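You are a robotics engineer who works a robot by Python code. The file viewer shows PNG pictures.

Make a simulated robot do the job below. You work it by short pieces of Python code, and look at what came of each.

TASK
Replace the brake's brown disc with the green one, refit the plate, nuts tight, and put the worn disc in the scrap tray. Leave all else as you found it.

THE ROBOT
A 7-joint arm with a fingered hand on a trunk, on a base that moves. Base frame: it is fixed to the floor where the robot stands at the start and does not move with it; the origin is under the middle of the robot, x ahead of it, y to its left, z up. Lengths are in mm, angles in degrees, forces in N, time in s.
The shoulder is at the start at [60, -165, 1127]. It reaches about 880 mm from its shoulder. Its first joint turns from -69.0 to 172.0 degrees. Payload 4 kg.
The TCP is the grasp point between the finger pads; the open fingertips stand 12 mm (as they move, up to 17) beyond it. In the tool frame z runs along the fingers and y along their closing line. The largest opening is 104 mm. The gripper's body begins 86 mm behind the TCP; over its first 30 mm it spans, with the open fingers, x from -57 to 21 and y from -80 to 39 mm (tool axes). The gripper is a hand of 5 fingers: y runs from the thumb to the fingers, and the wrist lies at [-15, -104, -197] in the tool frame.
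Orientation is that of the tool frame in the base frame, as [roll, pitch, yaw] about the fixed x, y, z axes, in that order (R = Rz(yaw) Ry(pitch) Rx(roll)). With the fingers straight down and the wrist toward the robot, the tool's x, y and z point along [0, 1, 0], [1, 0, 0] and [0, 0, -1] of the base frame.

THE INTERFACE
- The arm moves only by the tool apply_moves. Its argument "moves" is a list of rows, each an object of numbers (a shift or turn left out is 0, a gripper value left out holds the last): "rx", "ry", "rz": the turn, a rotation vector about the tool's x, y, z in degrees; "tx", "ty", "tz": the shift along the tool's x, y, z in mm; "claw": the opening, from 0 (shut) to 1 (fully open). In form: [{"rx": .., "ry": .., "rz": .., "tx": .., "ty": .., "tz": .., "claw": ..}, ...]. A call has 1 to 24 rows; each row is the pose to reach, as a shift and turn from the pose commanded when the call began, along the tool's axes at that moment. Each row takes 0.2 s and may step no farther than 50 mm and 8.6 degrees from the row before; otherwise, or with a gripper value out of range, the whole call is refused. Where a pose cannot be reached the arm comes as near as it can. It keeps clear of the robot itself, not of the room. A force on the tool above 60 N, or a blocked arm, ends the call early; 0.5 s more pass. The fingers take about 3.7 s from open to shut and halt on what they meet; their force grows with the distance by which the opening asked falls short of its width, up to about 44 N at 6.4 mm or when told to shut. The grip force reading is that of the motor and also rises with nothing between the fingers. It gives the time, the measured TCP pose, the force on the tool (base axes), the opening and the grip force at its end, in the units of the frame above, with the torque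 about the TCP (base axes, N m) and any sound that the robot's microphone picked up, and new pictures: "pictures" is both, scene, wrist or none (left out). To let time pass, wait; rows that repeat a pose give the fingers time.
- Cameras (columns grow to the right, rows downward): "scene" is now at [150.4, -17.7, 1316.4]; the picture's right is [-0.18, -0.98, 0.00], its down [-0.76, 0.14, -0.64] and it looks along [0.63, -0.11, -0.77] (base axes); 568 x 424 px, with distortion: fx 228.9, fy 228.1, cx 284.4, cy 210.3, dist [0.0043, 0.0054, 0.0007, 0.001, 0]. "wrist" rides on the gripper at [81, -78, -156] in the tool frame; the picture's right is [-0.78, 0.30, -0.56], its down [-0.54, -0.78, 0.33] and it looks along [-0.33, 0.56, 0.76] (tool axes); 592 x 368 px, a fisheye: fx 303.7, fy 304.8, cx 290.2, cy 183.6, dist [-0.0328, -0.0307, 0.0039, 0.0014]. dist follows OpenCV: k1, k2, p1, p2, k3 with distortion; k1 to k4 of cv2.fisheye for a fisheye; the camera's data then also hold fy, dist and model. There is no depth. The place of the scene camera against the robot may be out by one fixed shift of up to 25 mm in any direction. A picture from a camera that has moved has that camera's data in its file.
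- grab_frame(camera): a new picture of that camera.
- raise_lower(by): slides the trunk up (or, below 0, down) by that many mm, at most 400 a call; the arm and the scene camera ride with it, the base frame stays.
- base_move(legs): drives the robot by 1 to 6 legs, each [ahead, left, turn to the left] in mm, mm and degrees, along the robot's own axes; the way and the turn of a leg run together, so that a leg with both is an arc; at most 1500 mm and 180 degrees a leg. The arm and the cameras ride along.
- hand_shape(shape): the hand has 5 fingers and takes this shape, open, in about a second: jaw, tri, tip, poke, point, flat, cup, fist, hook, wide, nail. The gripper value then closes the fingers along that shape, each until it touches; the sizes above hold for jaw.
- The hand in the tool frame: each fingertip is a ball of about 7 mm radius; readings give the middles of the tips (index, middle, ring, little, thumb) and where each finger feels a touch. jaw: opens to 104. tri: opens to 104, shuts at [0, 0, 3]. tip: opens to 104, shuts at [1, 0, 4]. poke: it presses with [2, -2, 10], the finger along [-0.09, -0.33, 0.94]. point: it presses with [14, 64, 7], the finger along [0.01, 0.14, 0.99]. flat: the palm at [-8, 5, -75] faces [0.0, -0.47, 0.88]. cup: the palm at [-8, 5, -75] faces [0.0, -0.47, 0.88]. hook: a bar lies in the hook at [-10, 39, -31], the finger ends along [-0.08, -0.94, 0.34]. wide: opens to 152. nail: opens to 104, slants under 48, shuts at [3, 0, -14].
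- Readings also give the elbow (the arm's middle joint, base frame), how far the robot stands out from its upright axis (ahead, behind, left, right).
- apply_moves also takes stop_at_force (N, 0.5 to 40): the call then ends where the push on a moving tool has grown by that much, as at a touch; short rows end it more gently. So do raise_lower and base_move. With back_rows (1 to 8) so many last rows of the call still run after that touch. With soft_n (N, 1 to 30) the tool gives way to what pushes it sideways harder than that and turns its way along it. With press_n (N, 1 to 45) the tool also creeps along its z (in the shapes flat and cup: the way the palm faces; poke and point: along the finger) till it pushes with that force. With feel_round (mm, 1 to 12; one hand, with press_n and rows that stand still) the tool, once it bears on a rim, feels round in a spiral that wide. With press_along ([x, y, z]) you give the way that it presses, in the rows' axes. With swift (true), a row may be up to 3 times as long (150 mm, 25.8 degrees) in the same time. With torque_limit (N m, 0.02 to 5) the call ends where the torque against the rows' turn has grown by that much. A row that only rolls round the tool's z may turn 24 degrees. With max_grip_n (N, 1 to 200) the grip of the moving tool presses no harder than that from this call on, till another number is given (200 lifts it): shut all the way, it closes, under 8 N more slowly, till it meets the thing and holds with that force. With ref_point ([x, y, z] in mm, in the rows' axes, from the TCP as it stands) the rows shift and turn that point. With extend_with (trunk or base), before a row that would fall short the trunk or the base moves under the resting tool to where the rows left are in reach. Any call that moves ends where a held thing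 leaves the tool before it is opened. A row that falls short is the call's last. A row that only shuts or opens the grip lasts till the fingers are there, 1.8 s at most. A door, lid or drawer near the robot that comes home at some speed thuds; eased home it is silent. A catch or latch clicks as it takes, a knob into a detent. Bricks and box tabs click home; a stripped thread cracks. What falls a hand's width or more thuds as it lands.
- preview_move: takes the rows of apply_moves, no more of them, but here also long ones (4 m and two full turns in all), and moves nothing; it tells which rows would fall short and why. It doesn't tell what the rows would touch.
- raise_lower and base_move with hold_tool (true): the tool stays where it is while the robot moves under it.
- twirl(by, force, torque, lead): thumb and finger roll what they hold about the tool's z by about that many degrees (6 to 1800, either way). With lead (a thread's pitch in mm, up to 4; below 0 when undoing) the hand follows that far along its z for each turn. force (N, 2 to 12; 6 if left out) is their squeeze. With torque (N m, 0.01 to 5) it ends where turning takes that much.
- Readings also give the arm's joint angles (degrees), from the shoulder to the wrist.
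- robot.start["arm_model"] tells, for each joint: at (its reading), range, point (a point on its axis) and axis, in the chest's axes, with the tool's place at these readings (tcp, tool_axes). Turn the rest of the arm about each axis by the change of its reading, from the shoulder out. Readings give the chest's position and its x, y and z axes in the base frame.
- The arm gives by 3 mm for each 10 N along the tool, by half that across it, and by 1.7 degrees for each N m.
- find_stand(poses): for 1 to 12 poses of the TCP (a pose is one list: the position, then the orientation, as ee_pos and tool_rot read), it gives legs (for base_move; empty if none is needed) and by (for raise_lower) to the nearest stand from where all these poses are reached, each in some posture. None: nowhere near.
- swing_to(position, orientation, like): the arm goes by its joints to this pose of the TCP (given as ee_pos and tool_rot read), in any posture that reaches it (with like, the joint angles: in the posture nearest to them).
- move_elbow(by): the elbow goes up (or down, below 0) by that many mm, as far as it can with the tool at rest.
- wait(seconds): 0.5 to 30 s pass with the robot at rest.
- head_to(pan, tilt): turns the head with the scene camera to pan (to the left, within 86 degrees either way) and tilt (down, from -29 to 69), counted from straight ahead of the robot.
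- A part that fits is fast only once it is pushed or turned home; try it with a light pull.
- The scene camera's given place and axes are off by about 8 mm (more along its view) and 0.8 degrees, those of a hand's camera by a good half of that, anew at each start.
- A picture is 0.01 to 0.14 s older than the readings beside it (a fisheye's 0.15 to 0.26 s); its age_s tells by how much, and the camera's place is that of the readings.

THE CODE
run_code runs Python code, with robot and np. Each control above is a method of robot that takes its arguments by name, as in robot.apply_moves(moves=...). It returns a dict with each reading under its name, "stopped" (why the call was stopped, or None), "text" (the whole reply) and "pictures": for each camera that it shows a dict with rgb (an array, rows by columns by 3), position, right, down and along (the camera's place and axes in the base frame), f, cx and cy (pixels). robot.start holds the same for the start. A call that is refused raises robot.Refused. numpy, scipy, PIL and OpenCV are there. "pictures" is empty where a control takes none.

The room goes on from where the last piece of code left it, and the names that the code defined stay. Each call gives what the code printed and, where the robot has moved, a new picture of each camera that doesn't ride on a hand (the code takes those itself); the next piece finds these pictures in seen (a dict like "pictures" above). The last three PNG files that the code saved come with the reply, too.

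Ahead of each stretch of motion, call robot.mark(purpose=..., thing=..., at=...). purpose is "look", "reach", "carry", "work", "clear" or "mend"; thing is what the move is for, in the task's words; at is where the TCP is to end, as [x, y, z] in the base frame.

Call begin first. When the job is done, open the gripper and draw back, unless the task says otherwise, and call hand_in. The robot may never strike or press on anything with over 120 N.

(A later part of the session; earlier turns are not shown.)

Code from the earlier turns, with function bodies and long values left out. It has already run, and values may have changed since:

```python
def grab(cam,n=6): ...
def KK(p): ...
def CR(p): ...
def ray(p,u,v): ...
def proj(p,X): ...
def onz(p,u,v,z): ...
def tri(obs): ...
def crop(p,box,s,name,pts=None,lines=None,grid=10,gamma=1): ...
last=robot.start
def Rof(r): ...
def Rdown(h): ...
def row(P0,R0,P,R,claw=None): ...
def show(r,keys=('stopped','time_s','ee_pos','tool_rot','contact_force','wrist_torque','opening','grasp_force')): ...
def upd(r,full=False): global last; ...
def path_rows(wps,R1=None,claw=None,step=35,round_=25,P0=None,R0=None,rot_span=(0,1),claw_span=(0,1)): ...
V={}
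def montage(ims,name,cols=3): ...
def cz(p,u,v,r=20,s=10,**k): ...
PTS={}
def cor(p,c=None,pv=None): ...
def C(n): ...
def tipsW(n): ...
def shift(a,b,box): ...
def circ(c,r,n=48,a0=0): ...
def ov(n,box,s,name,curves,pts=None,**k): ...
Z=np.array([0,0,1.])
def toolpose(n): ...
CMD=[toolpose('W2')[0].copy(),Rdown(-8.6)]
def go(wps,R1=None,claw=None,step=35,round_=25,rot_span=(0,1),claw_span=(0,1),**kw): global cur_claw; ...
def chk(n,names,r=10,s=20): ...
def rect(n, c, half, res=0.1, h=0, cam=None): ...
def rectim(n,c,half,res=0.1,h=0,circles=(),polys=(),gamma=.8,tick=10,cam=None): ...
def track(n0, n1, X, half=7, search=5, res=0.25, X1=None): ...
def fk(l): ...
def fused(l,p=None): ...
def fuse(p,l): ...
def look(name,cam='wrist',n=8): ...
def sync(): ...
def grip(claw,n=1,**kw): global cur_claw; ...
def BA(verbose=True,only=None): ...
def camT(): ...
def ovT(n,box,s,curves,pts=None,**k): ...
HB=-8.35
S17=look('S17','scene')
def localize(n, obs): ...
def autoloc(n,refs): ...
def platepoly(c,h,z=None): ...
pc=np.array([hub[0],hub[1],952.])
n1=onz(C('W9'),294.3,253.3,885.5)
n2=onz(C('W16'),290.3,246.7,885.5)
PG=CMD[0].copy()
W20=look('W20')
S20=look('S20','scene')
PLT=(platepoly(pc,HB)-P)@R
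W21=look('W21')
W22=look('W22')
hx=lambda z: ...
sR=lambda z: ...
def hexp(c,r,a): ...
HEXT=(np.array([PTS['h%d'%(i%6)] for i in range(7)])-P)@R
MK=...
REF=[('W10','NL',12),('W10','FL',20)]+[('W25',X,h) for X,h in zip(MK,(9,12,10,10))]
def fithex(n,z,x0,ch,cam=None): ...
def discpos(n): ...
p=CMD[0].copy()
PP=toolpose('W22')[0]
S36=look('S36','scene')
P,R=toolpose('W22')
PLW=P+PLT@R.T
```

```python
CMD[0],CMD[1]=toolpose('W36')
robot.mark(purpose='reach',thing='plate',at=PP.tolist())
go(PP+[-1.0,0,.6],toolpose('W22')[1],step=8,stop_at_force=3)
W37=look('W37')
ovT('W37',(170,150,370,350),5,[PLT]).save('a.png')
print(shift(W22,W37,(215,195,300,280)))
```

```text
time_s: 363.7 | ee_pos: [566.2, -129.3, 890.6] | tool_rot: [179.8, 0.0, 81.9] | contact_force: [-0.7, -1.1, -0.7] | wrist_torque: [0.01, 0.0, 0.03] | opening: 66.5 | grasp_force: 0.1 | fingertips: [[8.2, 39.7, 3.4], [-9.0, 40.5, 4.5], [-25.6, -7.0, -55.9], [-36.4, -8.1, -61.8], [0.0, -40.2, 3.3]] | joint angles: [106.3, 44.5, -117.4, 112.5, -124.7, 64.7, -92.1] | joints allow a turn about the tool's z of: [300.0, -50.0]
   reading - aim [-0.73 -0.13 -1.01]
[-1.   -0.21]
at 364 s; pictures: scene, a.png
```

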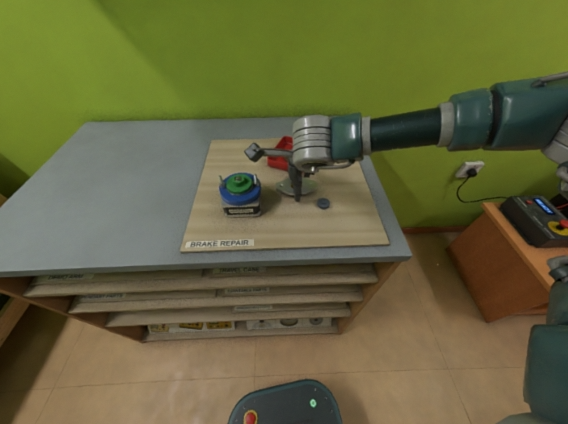

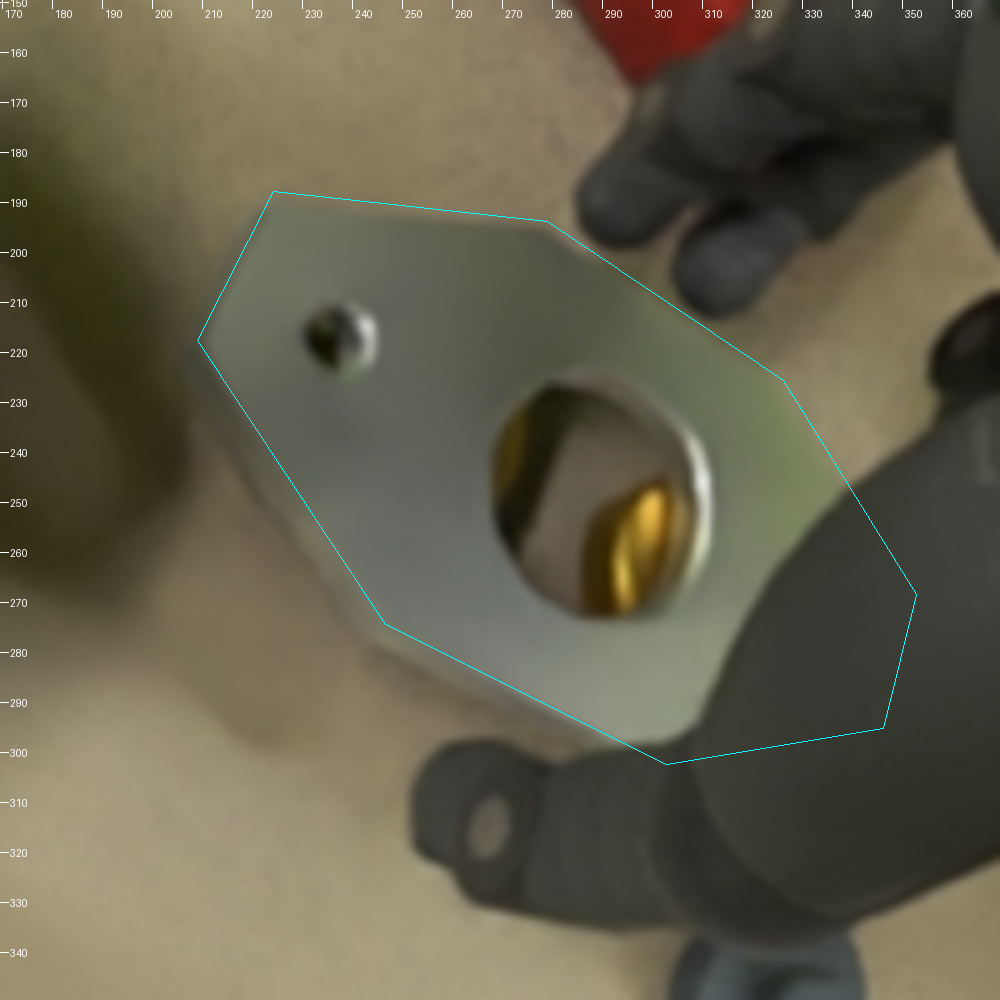

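```python
robot.mark(purpose='reach',thing='plate',at=PP.tolist())
r=grip(0,2,max_grip_n=10)
W38=look('W38');print(shift(W21,W38,(215,195,300,280)))
assert 47<r['opening']<54 and r['grasp_force']>8
robot.mark(purpose='carry',thing='plate',at=PG.tolist())
p=CMD[0].copy()
go([[p[0],p[1],1003],[PG[0],PG[1],1003],[PG[0],PG[1],983]],toolpose('W19')[1],step=28,round_=30,max_grip_n=10)
W39=look('W39',n=14);S39=look('S39','scene')
REF2=[('W10','NL',12),('W10','FL',20)]+[('W20',X,h) for X,h in ((MK[1],12),(MK[3],6),(onz(C('W20'),190,240,930),9),(onz(C('W20'),218,313,925),9),(onz(C('W20'),204,234,940),4))]
autoloc('W20',[('W10','NL',12),('W10','FL',20),('W25',MK[1],12),('W25',REF2[4][1],9),('W25',REF2[5][1],9)])
autoloc('W39',REF2)
montage([ovT(n,(170,170,335,335),4,[PLT],gamma=.7,grid=20) for n in ('W20','W39')],'a.png',2)
montage([crop(V[n],(205,140,280,225),8,None,gamma=.7) for n in ('S20','S39')],'b.png',2)
```

```text
time_s: 365.4 | ee_pos: [566.3, -129.6, 890.4] | tool_rot: [179.8, 0.0, 81.9] | contact_force: [-0.2, 0.5, -0.4] | mean force: [-0.08, -0.02, -0.06] | wrist_torque: [0.01, 0.01, -0.03] | opening: 50.6 | grasp_force: 10.4 | fingertips: [[8.1, 32.1, 4.5], [-8.6, 31.6, 3.7], [-23.3, -6.8, -62.1], [-35.7, -8.5, -68.8], [-0.4, -34.7, 2.6]] | touch: [[8.4, 26.2, 4.2], [-8.4, 26.4, 4.8], -, -, [0.1, -29.2, 2.9]] | joint angles: [106.3, 44.5, -117.4, 112.5, -124.7, 64.7, -92.1] | joints allow a turn about the tool's z of: [300.0, -50.0]
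[ 1.79 -0.49]
time_s: 368.4 | ee_pos: [547.7, 10.6, 983.6] | tool_rot: [179.8, 0.1, 81.9] | contact_force: [0.1, -0.5, -1.8] | wrist_torque: [0.02, -0.01, 0.01] | opening: 50.3 | grasp_force: 10.0 | fingertips: [[8.1, 32.1, 4.5], [-8.6, 31.6, 3.7], [-25.7, -4.9, -65.6], [-37.6, -6.3, -70.2], [-0.4, -34.7, 2.6]] | touch: [[9.2, 27.1, 4.3], [-8.9, 26.5, 3.9], -, -, [-0.2, -28.8, 3.3]] | joint angles: [114.2, 24.3, -109.2, 107.9, -109.7, 76.1, -84.6] | joints allow a turn about the tool's z of: [290.0, -60.0]
   reading - aim [-1.48  0.01  0.6 ]
   [439.63 157.4  869.34] [-0.6 -1.2  0. ] 0.983
   [854.62  94.41 869.34] [ 1.6 -1.   0. ] 0.985
   [513.83  56.02 910.  ] [-0.2 -1.6  0. ] 0.966
   [544.99  57.53 930.  ] [-1.6 -1.2  0. ] 0.973
   [501.07  20.62 925.  ] [-0.2 -1.6  0. ] 0.995
W20 pv [ 0.6   0.92 -0.38  0.08  0.03 -0.02] res [ 0.07 -0.06 -0.16  0.47 -0.4   0.12  0.63 -1.55 -0.3   0.2 ] tool [548.84  11.17 986.97]
   [439.63 157.4  869.34] [-1.   0.4  0. ] 0.985
   [854.62  94.41 869.34] [-0.2  0.6  0. ] 0.988
   [513.83  56.02 910.  ] [-1.6  0.6  0. ] 0.98
   [504.88 -24.19 910.  ] [-1.8  1.4  0. ] 0.996
   [544.99  57.53 930.  ] [-1.2  0.8  0. ] 0.986
   [501.07  20.62 925.  ] [-1.4  0.8  0. ] 0.998
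   [550.35  51.36 940.  ] [-1.4  1.   0. ] 0.946
W39 pv [ 1.33 -0.56  0.19 -0.05  0.01  0.03] res [-0.4   0.   -0.26  0.42 -0.13 -0.42  0.61 -0.35 -0.01  0.25 -0.03 -0.08
  0.33  0.13] tool [548.71   9.8  982.13]
at 368 s; pictures: scene, a.png, b.png
```

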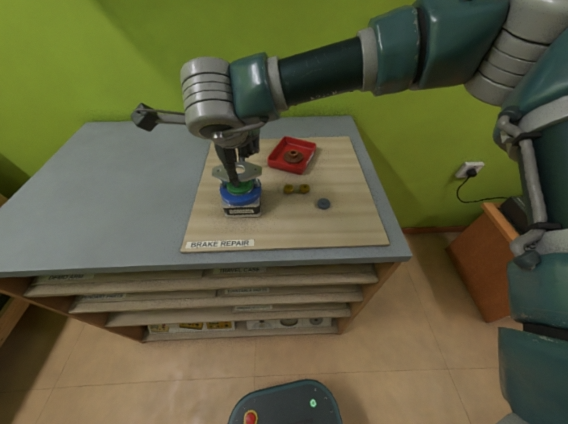

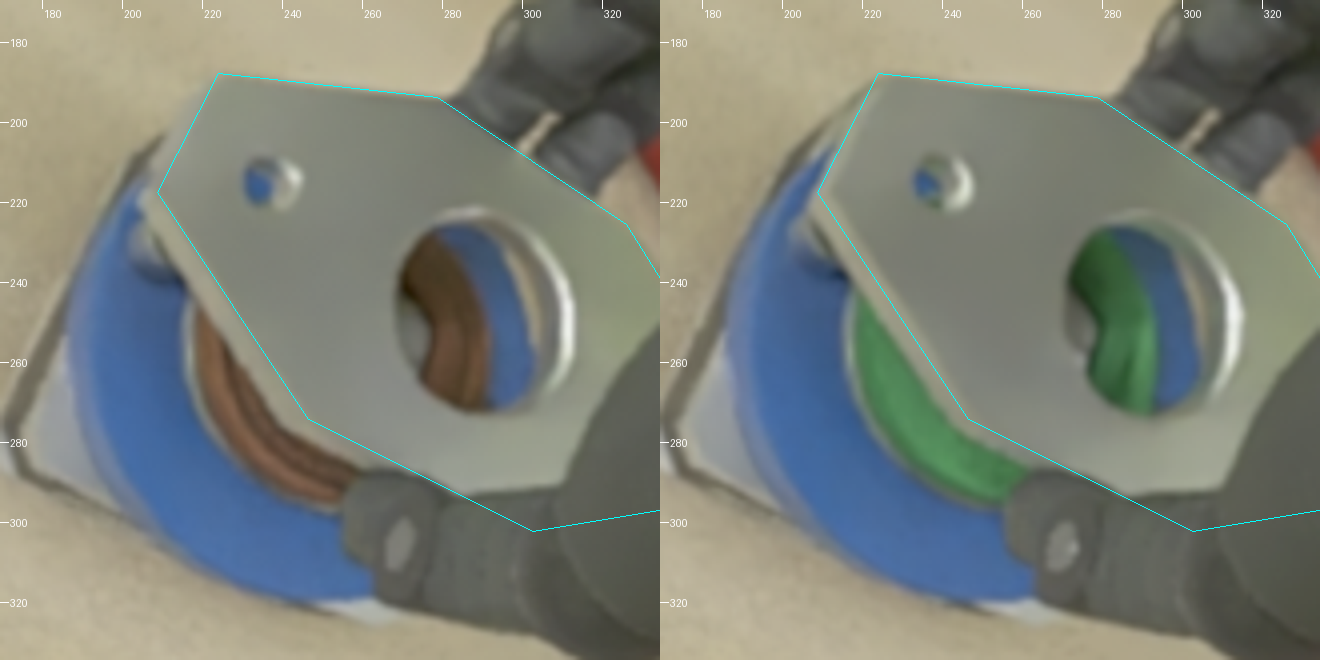

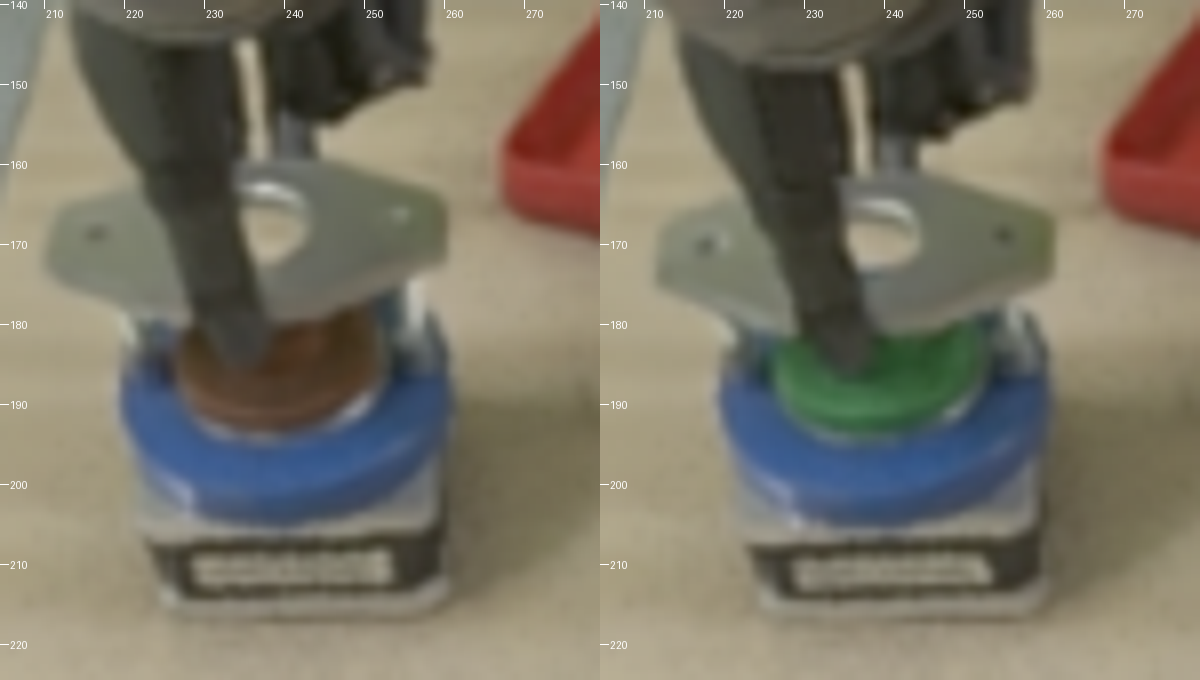

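```python
ct=camT()
def onzT(uv,z): return onz(ct,*uv,z)
def plate_state(n,dz):
    out=[]
    for uv,box in (((237.7,215.3),(226,203,252,228)),((290.5,247.5),(296,218,322,275)),((210,217),(203,195,222,222))):
        s=shift(W20,V[n],box) if n!='W20' else np.zeros(2)
        T=onzT(np.array(uv)+s,-.7+dz);P,R=toolpose(n);out.append(P+R@T);print(n,s,T,P+R@T)
    return out
plate_state('W20',0);plate_state('W39',-.5)
P,R=toolpose('W19');print([P+R@onzT(uv,-.7) for uv in ((237.7,215.3),(290.5,247.5))],PTS['studL'],PTS['studR'])
montage([rectim(n,[0,0,-.7+dz],58,.18,90,polys=[PLT],cam=ct,gamma=.7) for n,dz in (('W20',0),('W39',-.5))],'a.png',2)
for box in ((207,160,226,177),(246,157,265,174)): print(shift(S20,S39,box))
print(shift(S20,S39,(215,195,270,220)))
for X in (PTS['studL'],PTS['studR']): print(proj(C('S20'),np.r_[X[:2],983.3])-proj(C('S20'),np.r_[X[:2],987.7]))
```

```text
W20 [0. 0.] [38.27 -0.28 -0.7 ] [554.05  49.08 987.76]
W20 [0. 0.] [-0.58 -0.3  -0.7 ] [548.46  10.64 987.67]
W20 [0. 0.] [ 52.15 -10.12  -0.7 ] [546.31  64.23 987.8 ]
W39 [2.67 0.81] [36.78 -0.06 -1.2 ] [553.84  46.22 983.25]
W39 [ 1.44 -0.24] [-1.2  0.1 -1.2] [548.64   8.61 983.34]
W39 [ 2.03 -2.01] [51.74 -8.68 -1.2 ] [547.41  62.25 983.19]
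[array([554.41,  48.5 , 952.  ]), array([548.8 ,  10.07, 951.97])] [554.09  48.78 966.59] [542.58 -29.29 966.6 ]
[0.6  1.55]
[0.63 2.03]
[0.01 0.2 ]
[[0.47 1.58]]
[[0.21 1.59]]
at 368 s; pictures: a.png
```

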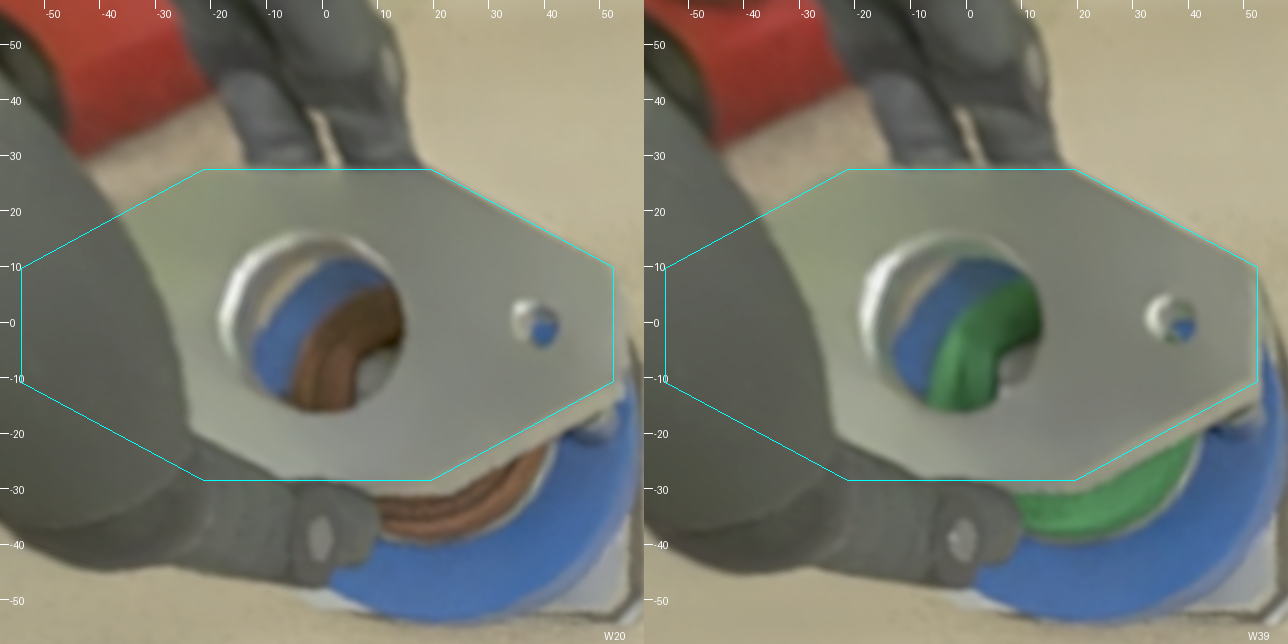

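```python
CMD[0]=toolpose('W39')[0].copy()
robot.mark(purpose='carry',thing='plate',at=[549,11.4,951])
go([CMD[0]+[.1,1.6,-3],CMD[0]+[.1,1.6,-35]],step=3.5,round_=1,stop_at_force=4,max_grip_n=10)
W40=look('W40',n=10);S40=look('S40','scene')
montage([ovT(n,(170,170,335,335),4,[PLT],gamma=.7,grid=20) for n in ('W19','W40')],'a.png',2)
montage([crop(V[n],(205,140,280,225),8,None,gamma=.7) for n in ('S18','S40')],'b.png',2)
print(fused(last)[0])
```

```text
time_s: 371.6 | ee_pos: [549.6, 11.1, 952.4] | tool_rot: [179.8, 0.1, 81.9] | contact_force: [0.3, -0.4, 0.8] | wrist_torque: [0.03, 0.02, -0.02] | opening: 50.1 | grasp_force: 10.1 | fingertips: [[9.4, 32.4, 4.5], [-8.6, 31.6, 3.7], [-25.1, -4.7, -65.4], [-37.6, -6.3, -70.2], [-0.4, -34.7, 2.6]] | touch: [[9.2, 27.8, 4.6], [-9.4, 27.0, 4.7], -, -, [-0.9, -28.7, 2.9]] | joint angles: [111.2, 23.6, -111.0, 108.1, -113.5, 74.7, -82.2] | joints allow a turn about the tool's z of: [300.0, -60.0] | stopped in row 13: the force on the tool changed by as much as was asked; the commanded pose now lies on the row's line, as far along as the tool got
[548.45  11.64 951.32]
at 372 s; pictures: scene, a.png, b.png
```

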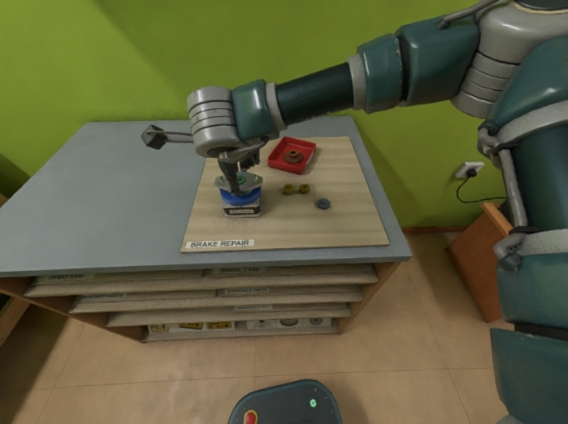

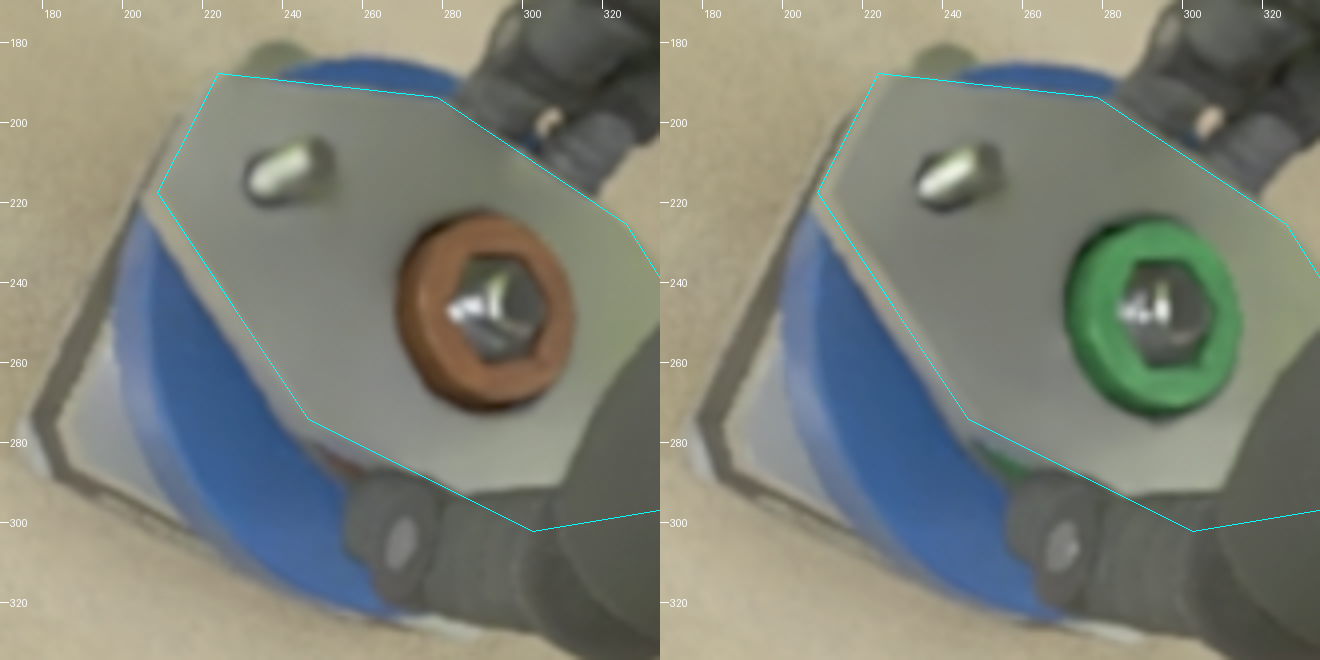

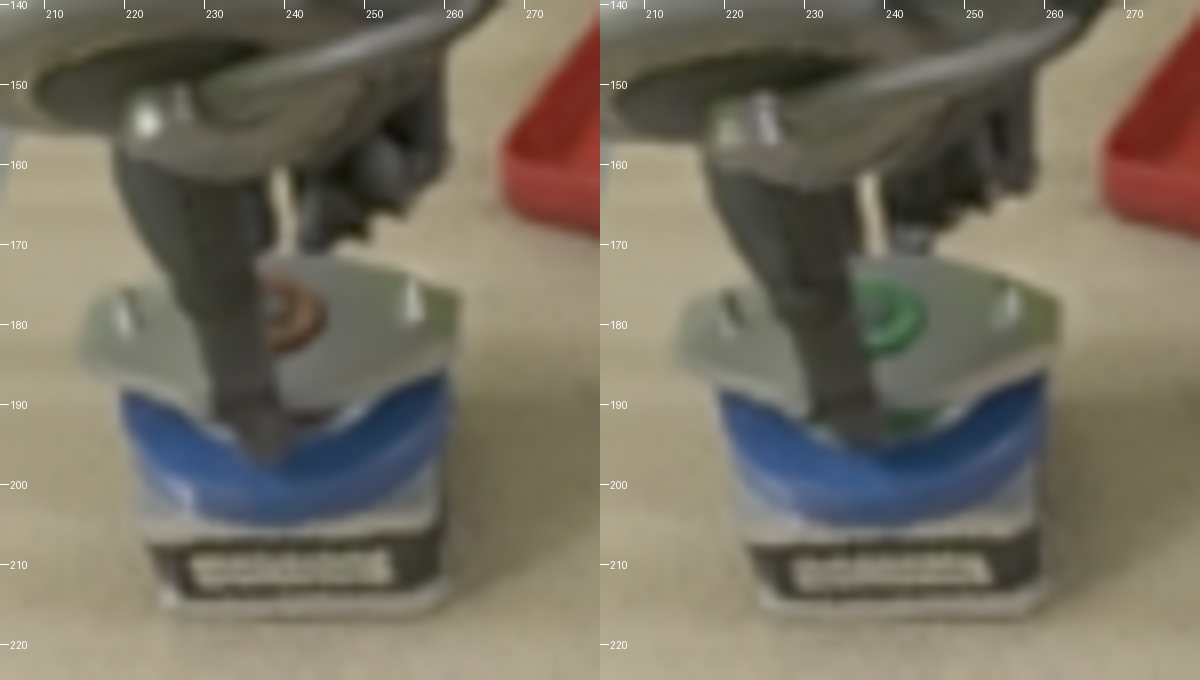

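```python
s=C('S40')
print('nuts shift',shift(S17,S40,(280,178,297,197)),shift(S17,S40,(296,178,313,197)),'grey',shift(S17,S40,(312,192,335,213)))
robot.mark(purpose='clear',thing='plate',at=[549,11,1000])
grip(.68,1)
sync();p=CMD[0].copy()
robot.mark(purpose='reach',thing='left nut',at=[565,-151,884])
go([[p[0],p[1],1005],[565,-130,995],[565,-151,975]],Rdown(HB),claw=1.0,step=32,round_=30)
upd(robot.hand_shape(shape='tip'));cur_claw=1.0
W43=look('W43');S43=look('S43','scene')
ov('W43',(0,0,592,368),2.2,'a.png',[platepoly(pc,HB),circ(n1,12),circ(n2,12)],grid=50)
montage([crop(V[n],(205,150,335,225),8,None,gamma=.7) for n in ('S16','S43')],'b.png',1)
```

```text
nuts shift [-0.33  0.76] [-0.87  1.45] grey [-0.67  1.18]
time_s: 373.4 | ee_pos: [549.5, 11.2, 952.2] | tool_rot: [179.8, 0.1, 81.9] | contact_force: [-0.7, 0.3, 0.3] | mean force: [-0.1, -0.19, 0.32] | wrist_torque: [-0.02, -0.02, -0.01] | opening: 70.3 | grasp_force: 0.1 | fingertips: [[9.3, 42.1, 4.6], [-7.9, 42.5, 3.3], [-25.3, -7.2, -55.8], [-36.5, -7.9, -62.3], [-0.1, -43.9, 2.6]] | joint angles: [111.2, 23.6, -111.0, 108.1, -113.5, 74.7, -82.1] | joints allow a turn about the tool's z of: [300.0, -60.0]
time_s: 375.6 | ee_pos: [565.7, -151.0, 973.5] | tool_rot: [179.9, -0.2, 81.9] | contact_force: [0.3, -1.3, 0.2] | wrist_torque: [0.0, 0.0, -0.02] | opening: 97.0 | grasp_force: 0.0 | fingertips: [[8.7, 58.8, 2.9], [-8.5, 58.2, 4.5], [-25.3, -7.2, -55.8], [-36.5, -7.9, -62.3], [0.0, -60.0, 2.0]] | joint angles: [115.1, 49.0, -113.5, 112.7, -113.3, 68.6, -102.4] | joints allow a turn about the tool's z of: [300.0, -40.0]
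   reading - aim [ 0.7  0.  -1.5]
time_s: 376.6 | ee_pos: [565.7, -150.9, 973.6] | tool_rot: [179.9, -0.1, 81.9] | contact_force: [0.3, -0.9, 0.5] | wrist_torque: [0.01, 0.02, 0.0] | opening: 102.9 | grasp_force: 0.0 | fingertips: [[-0.1, 58.5, 3.4], [-8.4, -2.8, -45.0], [-25.3, -7.2, -55.8], [-36.5, -7.9, -62.3], [0.0, -60.0, 2.0]] | joint angles: [115.1, 49.0, -113.5, 112.7, -113.3, 68.6, -102.4]
at 377 s; pictures: scene, a.png, b.png
```

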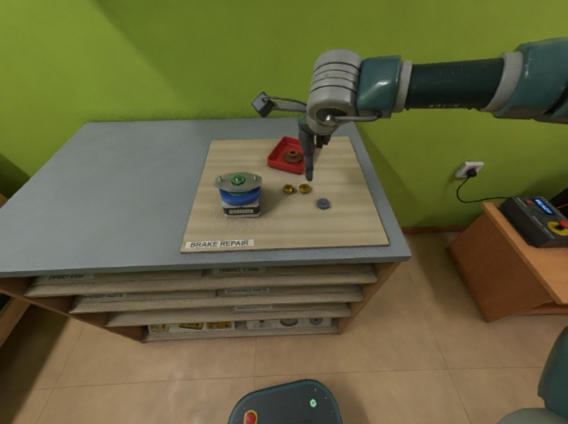

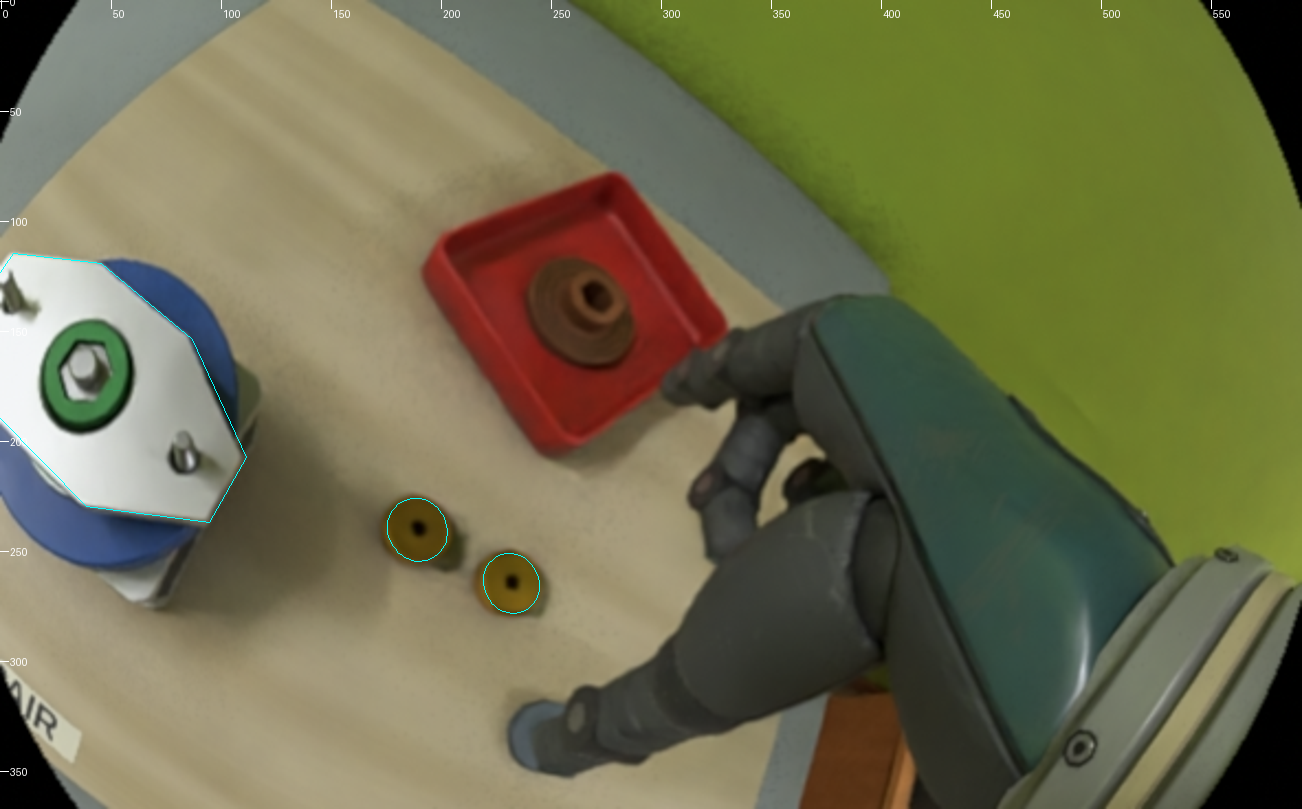

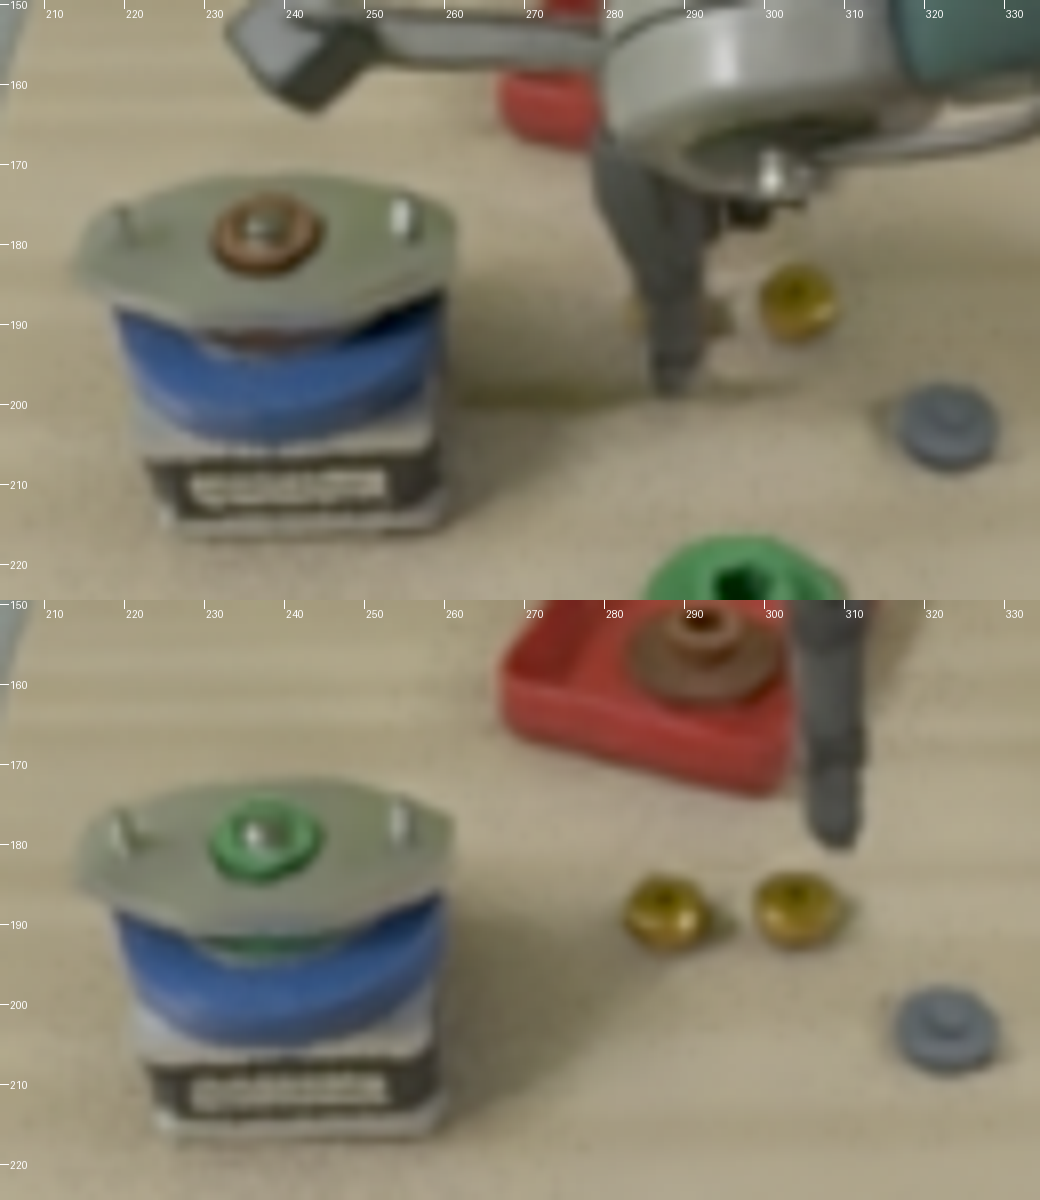

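```python
def darkspot(n,uv,r=7):
    I=V[n]['rgb'].astype(float).sum(2);u,v=uv
    for it in range(4):
        yy,xx=np.mgrid[int(v)-12:int(v)+13,int(u)-12:int(u)+13];p=I[yy,xx];d=np.hypot(xx-u,yy-v)
        bg=np.median(p[(d>r)&(d<r+2.5)]);lo=p[d<r].min();w=np.clip((bg-p)/(bg-lo)-.25,0,.5)*(d<r)
        u,v=(w*xx).sum()/w.sum(),(w*yy).sum()/w.sum()
    return np.array([u,v])
N1=onz(C('W43'),*darkspot('W43',(232.5,264),5),885);N2=onz(C('W43'),*darkspot('W43',(190,240),5),885);print(N1,N2)
CMD[0],CMD[1]=toolpose('W43')
t=np.r_[N1[:2]+[.3,0],884.3]
robot.mark(purpose='reach',thing='left nut',at=t.tolist())
go(t,Rdown(HB),claw=.40,step=8,claw_span=(0,.68))
W44=look('W44')
uv=darkspot('W44',(290,247));print(uv,onzT(uv,-1.0),fused(last)[0])
montage([ovT(n,(240,200,340,300),6,[circ((0,-.7,-1.5),12)],pts=[(0,-.7,-1.5)],gamma=.7) for n in ('W16','W44')],'a.png',2)
crop(W44,(0,0,592,368),2.2,'b.png',grid=50)
```

```text
[ 565.32 -151.82  885.  ] [ 571.36 -109.64  885.  ]
time_s: 380.0 | ee_pos: [564.2, -152.0, 883.7] | tool_rot: [180.0, -0.1, 81.4] | contact_force: [0.3, -0.3, -0.2] | wrist_torque: [0.02, -0.02, -0.01] | opening: 42.1 | grasp_force: 0.1 | fingertips: [[-0.5, 27.5, 4.7], [-9.3, -3.2, -47.0], [-25.5, -7.7, -55.5], [-36.5, -7.9, -62.3], [0.1, -28.9, 3.3]] | joint angles: [105.6, 47.9, -118.1, 112.6, -126.0, 63.1, -93.8] | joints allow a turn about the tool's z of: [300.0, -40.0]
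   reading - aim [-1.42 -0.18 -0.6 ]
[287.75 246.36] [ 1.64 -0.72 -1.  ] [ 565.4  -151.97  884.29]
at 380 s; pictures: scene, a.png, b.png
```

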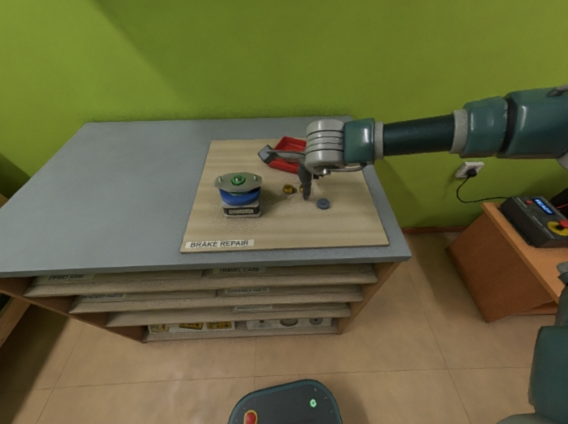

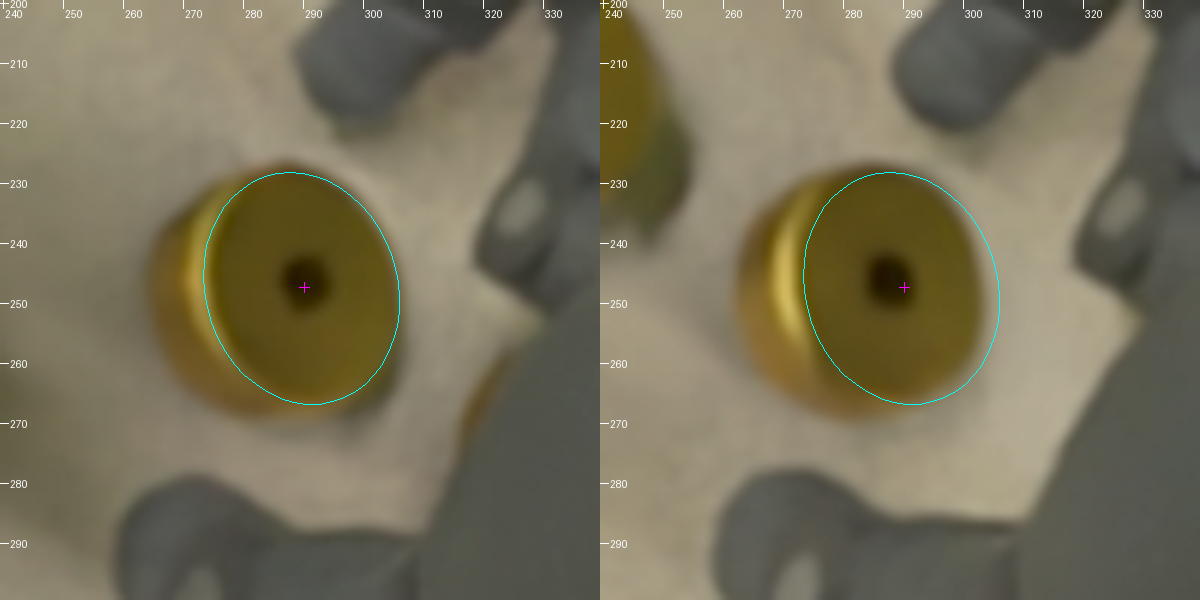

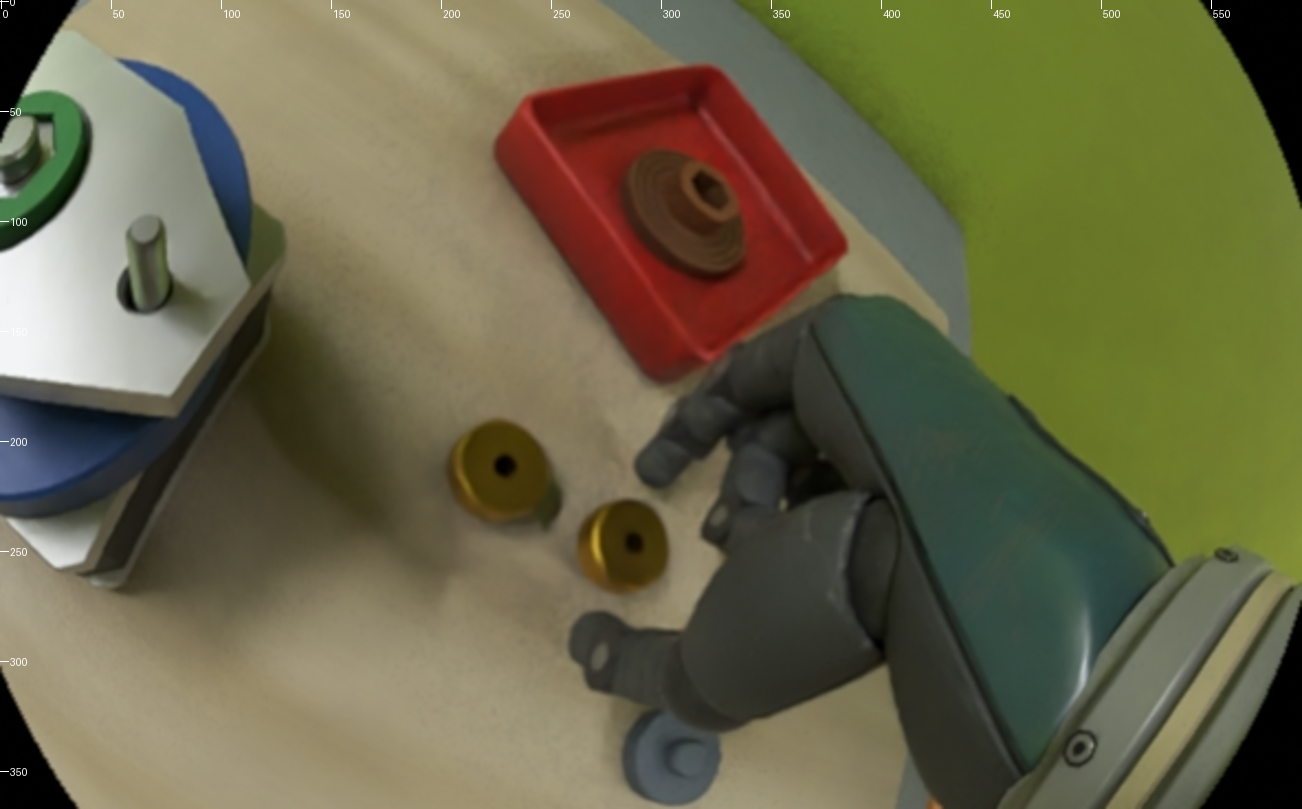

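```python
robot.mark(purpose='reach',thing='left nut',at=[565.5,-150.6,884.3])
upd(robot.apply_moves(moves=[dict(tx=1.3,claw=.35),dict(tx=1.3,claw=0),dict(tx=1.3,claw=0)],max_grip_n=7));cur_claw=0
W45=look('W45')
uv=darkspot('W45',(290,247));print(uv,onzT(uv,-1.0),fused(last)[0])
montage([ovT(n,(240,200,340,300),6,[circ((0,-.7,-1.5),12)],pts=[(0,-.7,-1.5)],gamma=.7) for n in ('W15','W45')],'a.png',2)
```

```text
time_s: 382.0 | ee_pos: [565.2, -150.7, 883.9] | tool_rot: [180.0, -0.1, 81.4] | contact_force: [0.9, -0.1, 0.7] | mean force: [0.12, -0.01, 0.02] | wrist_torque: [0.0, 0.02, 0.02] | opening: 21.1 | grasp_force: 7.0 | fingertips: [[-0.1, 16.2, 3.6], [-9.2, -3.4, -53.1], [-24.8, -6.7, -60.6], [-36.2, -7.7, -66.5], [0.2, -18.2, 2.6]] | touch: [[0.0, 12.0, 4.1], -, -, -, [1.0, -13.1, 3.8]] | joint angles: [105.6, 47.7, -118.0, 112.6, -125.9, 63.2, -93.7] | joints allow a turn about the tool's z of: [300.0, -40.0]
[291.65 247.11] [-1.08  0.19 -1.  ] [ 565.61 -150.45  884.76]
at 382 s; pictures: scene, a.png
```

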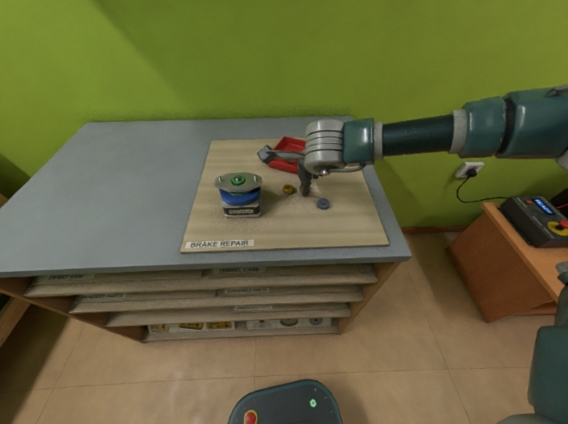

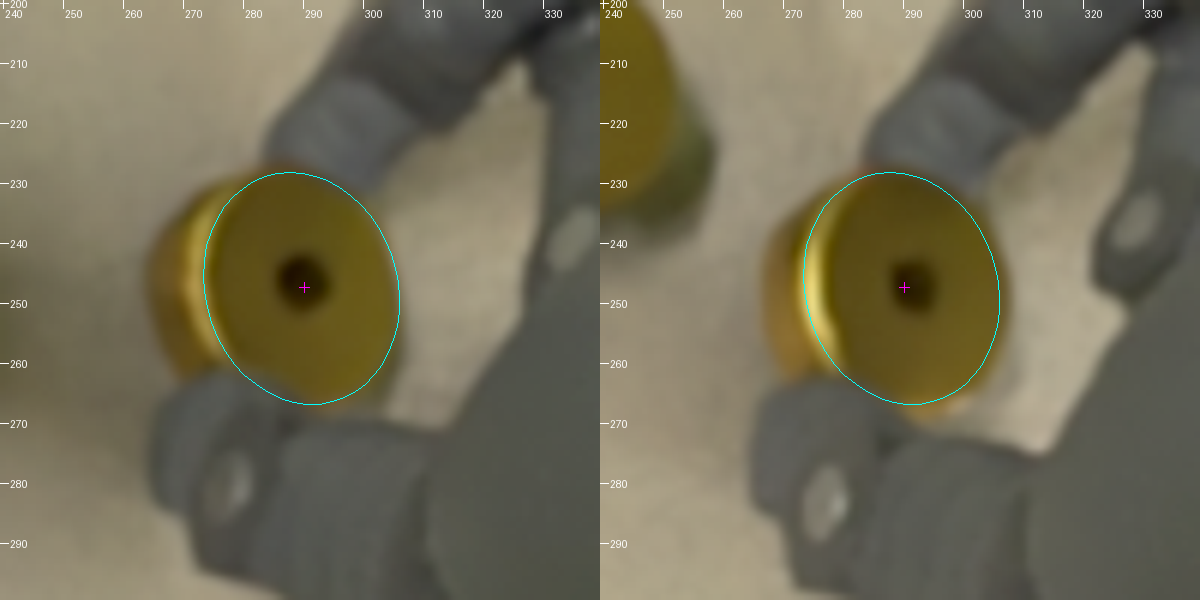

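```python
sync();p=CMD[0].copy();SL=PTS['studL']
robot.mark(purpose='carry',thing='left nut',at=[SL[0],SL[1],972])
go([[p[0],p[1],1005],[SL[0]+.5,SL[1]+.3,1008],[SL[0]+.5,SL[1]+.3,989]],Rdown(HB),step=30,round_=32,max_grip_n=7)
W46=look('W46',n=14);S46=look('S46','scene')
pcorner=platepoly(pc,HB)[2]
REF3=[('W3','NL',12),('W3','FL',20),('W3',MK[1],12),('W3',MK[2],9),('W3',MK[3],7),('W2',MK[1],12),('W2',MK[2],9),('W2',MK[3],7),('W3',pcorner,6)]
autoloc('W46',REF3)
def nutw(n,zt=-1.5):
    uv=darkspot(n,(290.5,247));T=onzT(uv,zt);P,R=toolpose(n);print(uv,T,'world',P+R@T);return P+R@T
w=nutw('W46')
ov('W46',(200,190,340,335),7,'a.png',[platepoly(pc,HB),circ(SL,2.2),circ(np.r_[SL[:2],952],4.5),circ(w,12),circ(w-12*Z,13),hexp(hx(956),9.6,52.7)],gamma=.7)
ov('S46',(195,145,275,215),10,'b.png',[circ(w,12),circ(w-12*Z,13),circ(SL,2.2),circ(PTS['studR'],2.2)],gamma=.7)
```

```text
time_s: 385.4 | ee_pos: [553.5, 48.4, 989.3] | tool_rot: [-180.0, -0.1, 81.8] | contact_force: [-0.7, 0.6, -0.5] | wrist_torque: [-0.04, 0.01, 0.01] | opening: 21.4 | grasp_force: 7.2 | fingertips: [[-0.1, 16.2, 3.6], [-8.3, -2.7, -58.3], [-25.0, -3.8, -66.0], [-37.0, -6.2, -70.5], [0.2, -18.2, 2.6]] | touch: [[-0.3, 11.8, 4.6], -, -, -, [0.5, -13.2, 2.9]] | joint angles: [113.4, 18.2, -107.2, 102.4, -108.0, 77.3, -84.4] | joints allow a turn about the tool's z of: [130.0, -60.0]
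   reading - aim [-1.09 -0.68  0.3 ]
   [439.63 157.4  869.34] [-0.8  0.4  0. ] 0.991
   [854.62  94.41 869.34] [ 3.4 -0.2  0. ] 0.987
   [513.83  56.02 910.  ] [-0.  -1.2  0. ] 0.963
   [596.    40.71 910.  ] [ 1.  -0.6  0. ] 0.988
   [504.88 -24.19 910.  ] [ 0.6 -1.2  0. ] 0.985
   [513.83  56.02 910.  ] [ 0.2 -0.4  0. ] 0.969
   [596.    40.71 910.  ] [ 1.6 -0.8  0. ] 0.988
   [504.88 -24.19 910.  ] [ 0.2 -2.8  0. ] 0.985
   [546.09  64.11 952.  ] [ 0.4 -0.6  0. ] 0.87
W46 pv [ 0.14 -0.18 -2.09  0.03  0.03 -0.05] res [ 0.34 -0.21 -0.16  0.07 -0.5  -0.42  0.19  0.08  0.16  0.46  0.34  0.1
 -0.16  0.59 -1.15 -0.22  0.24 -0.19] tool [554.46  48.61 987.74]
[292.29 245.53] [-0.87  1.1  -1.5 ] world [555.42  47.59 989.24]
at 385 s; pictures: scene, a.png, b.png
```

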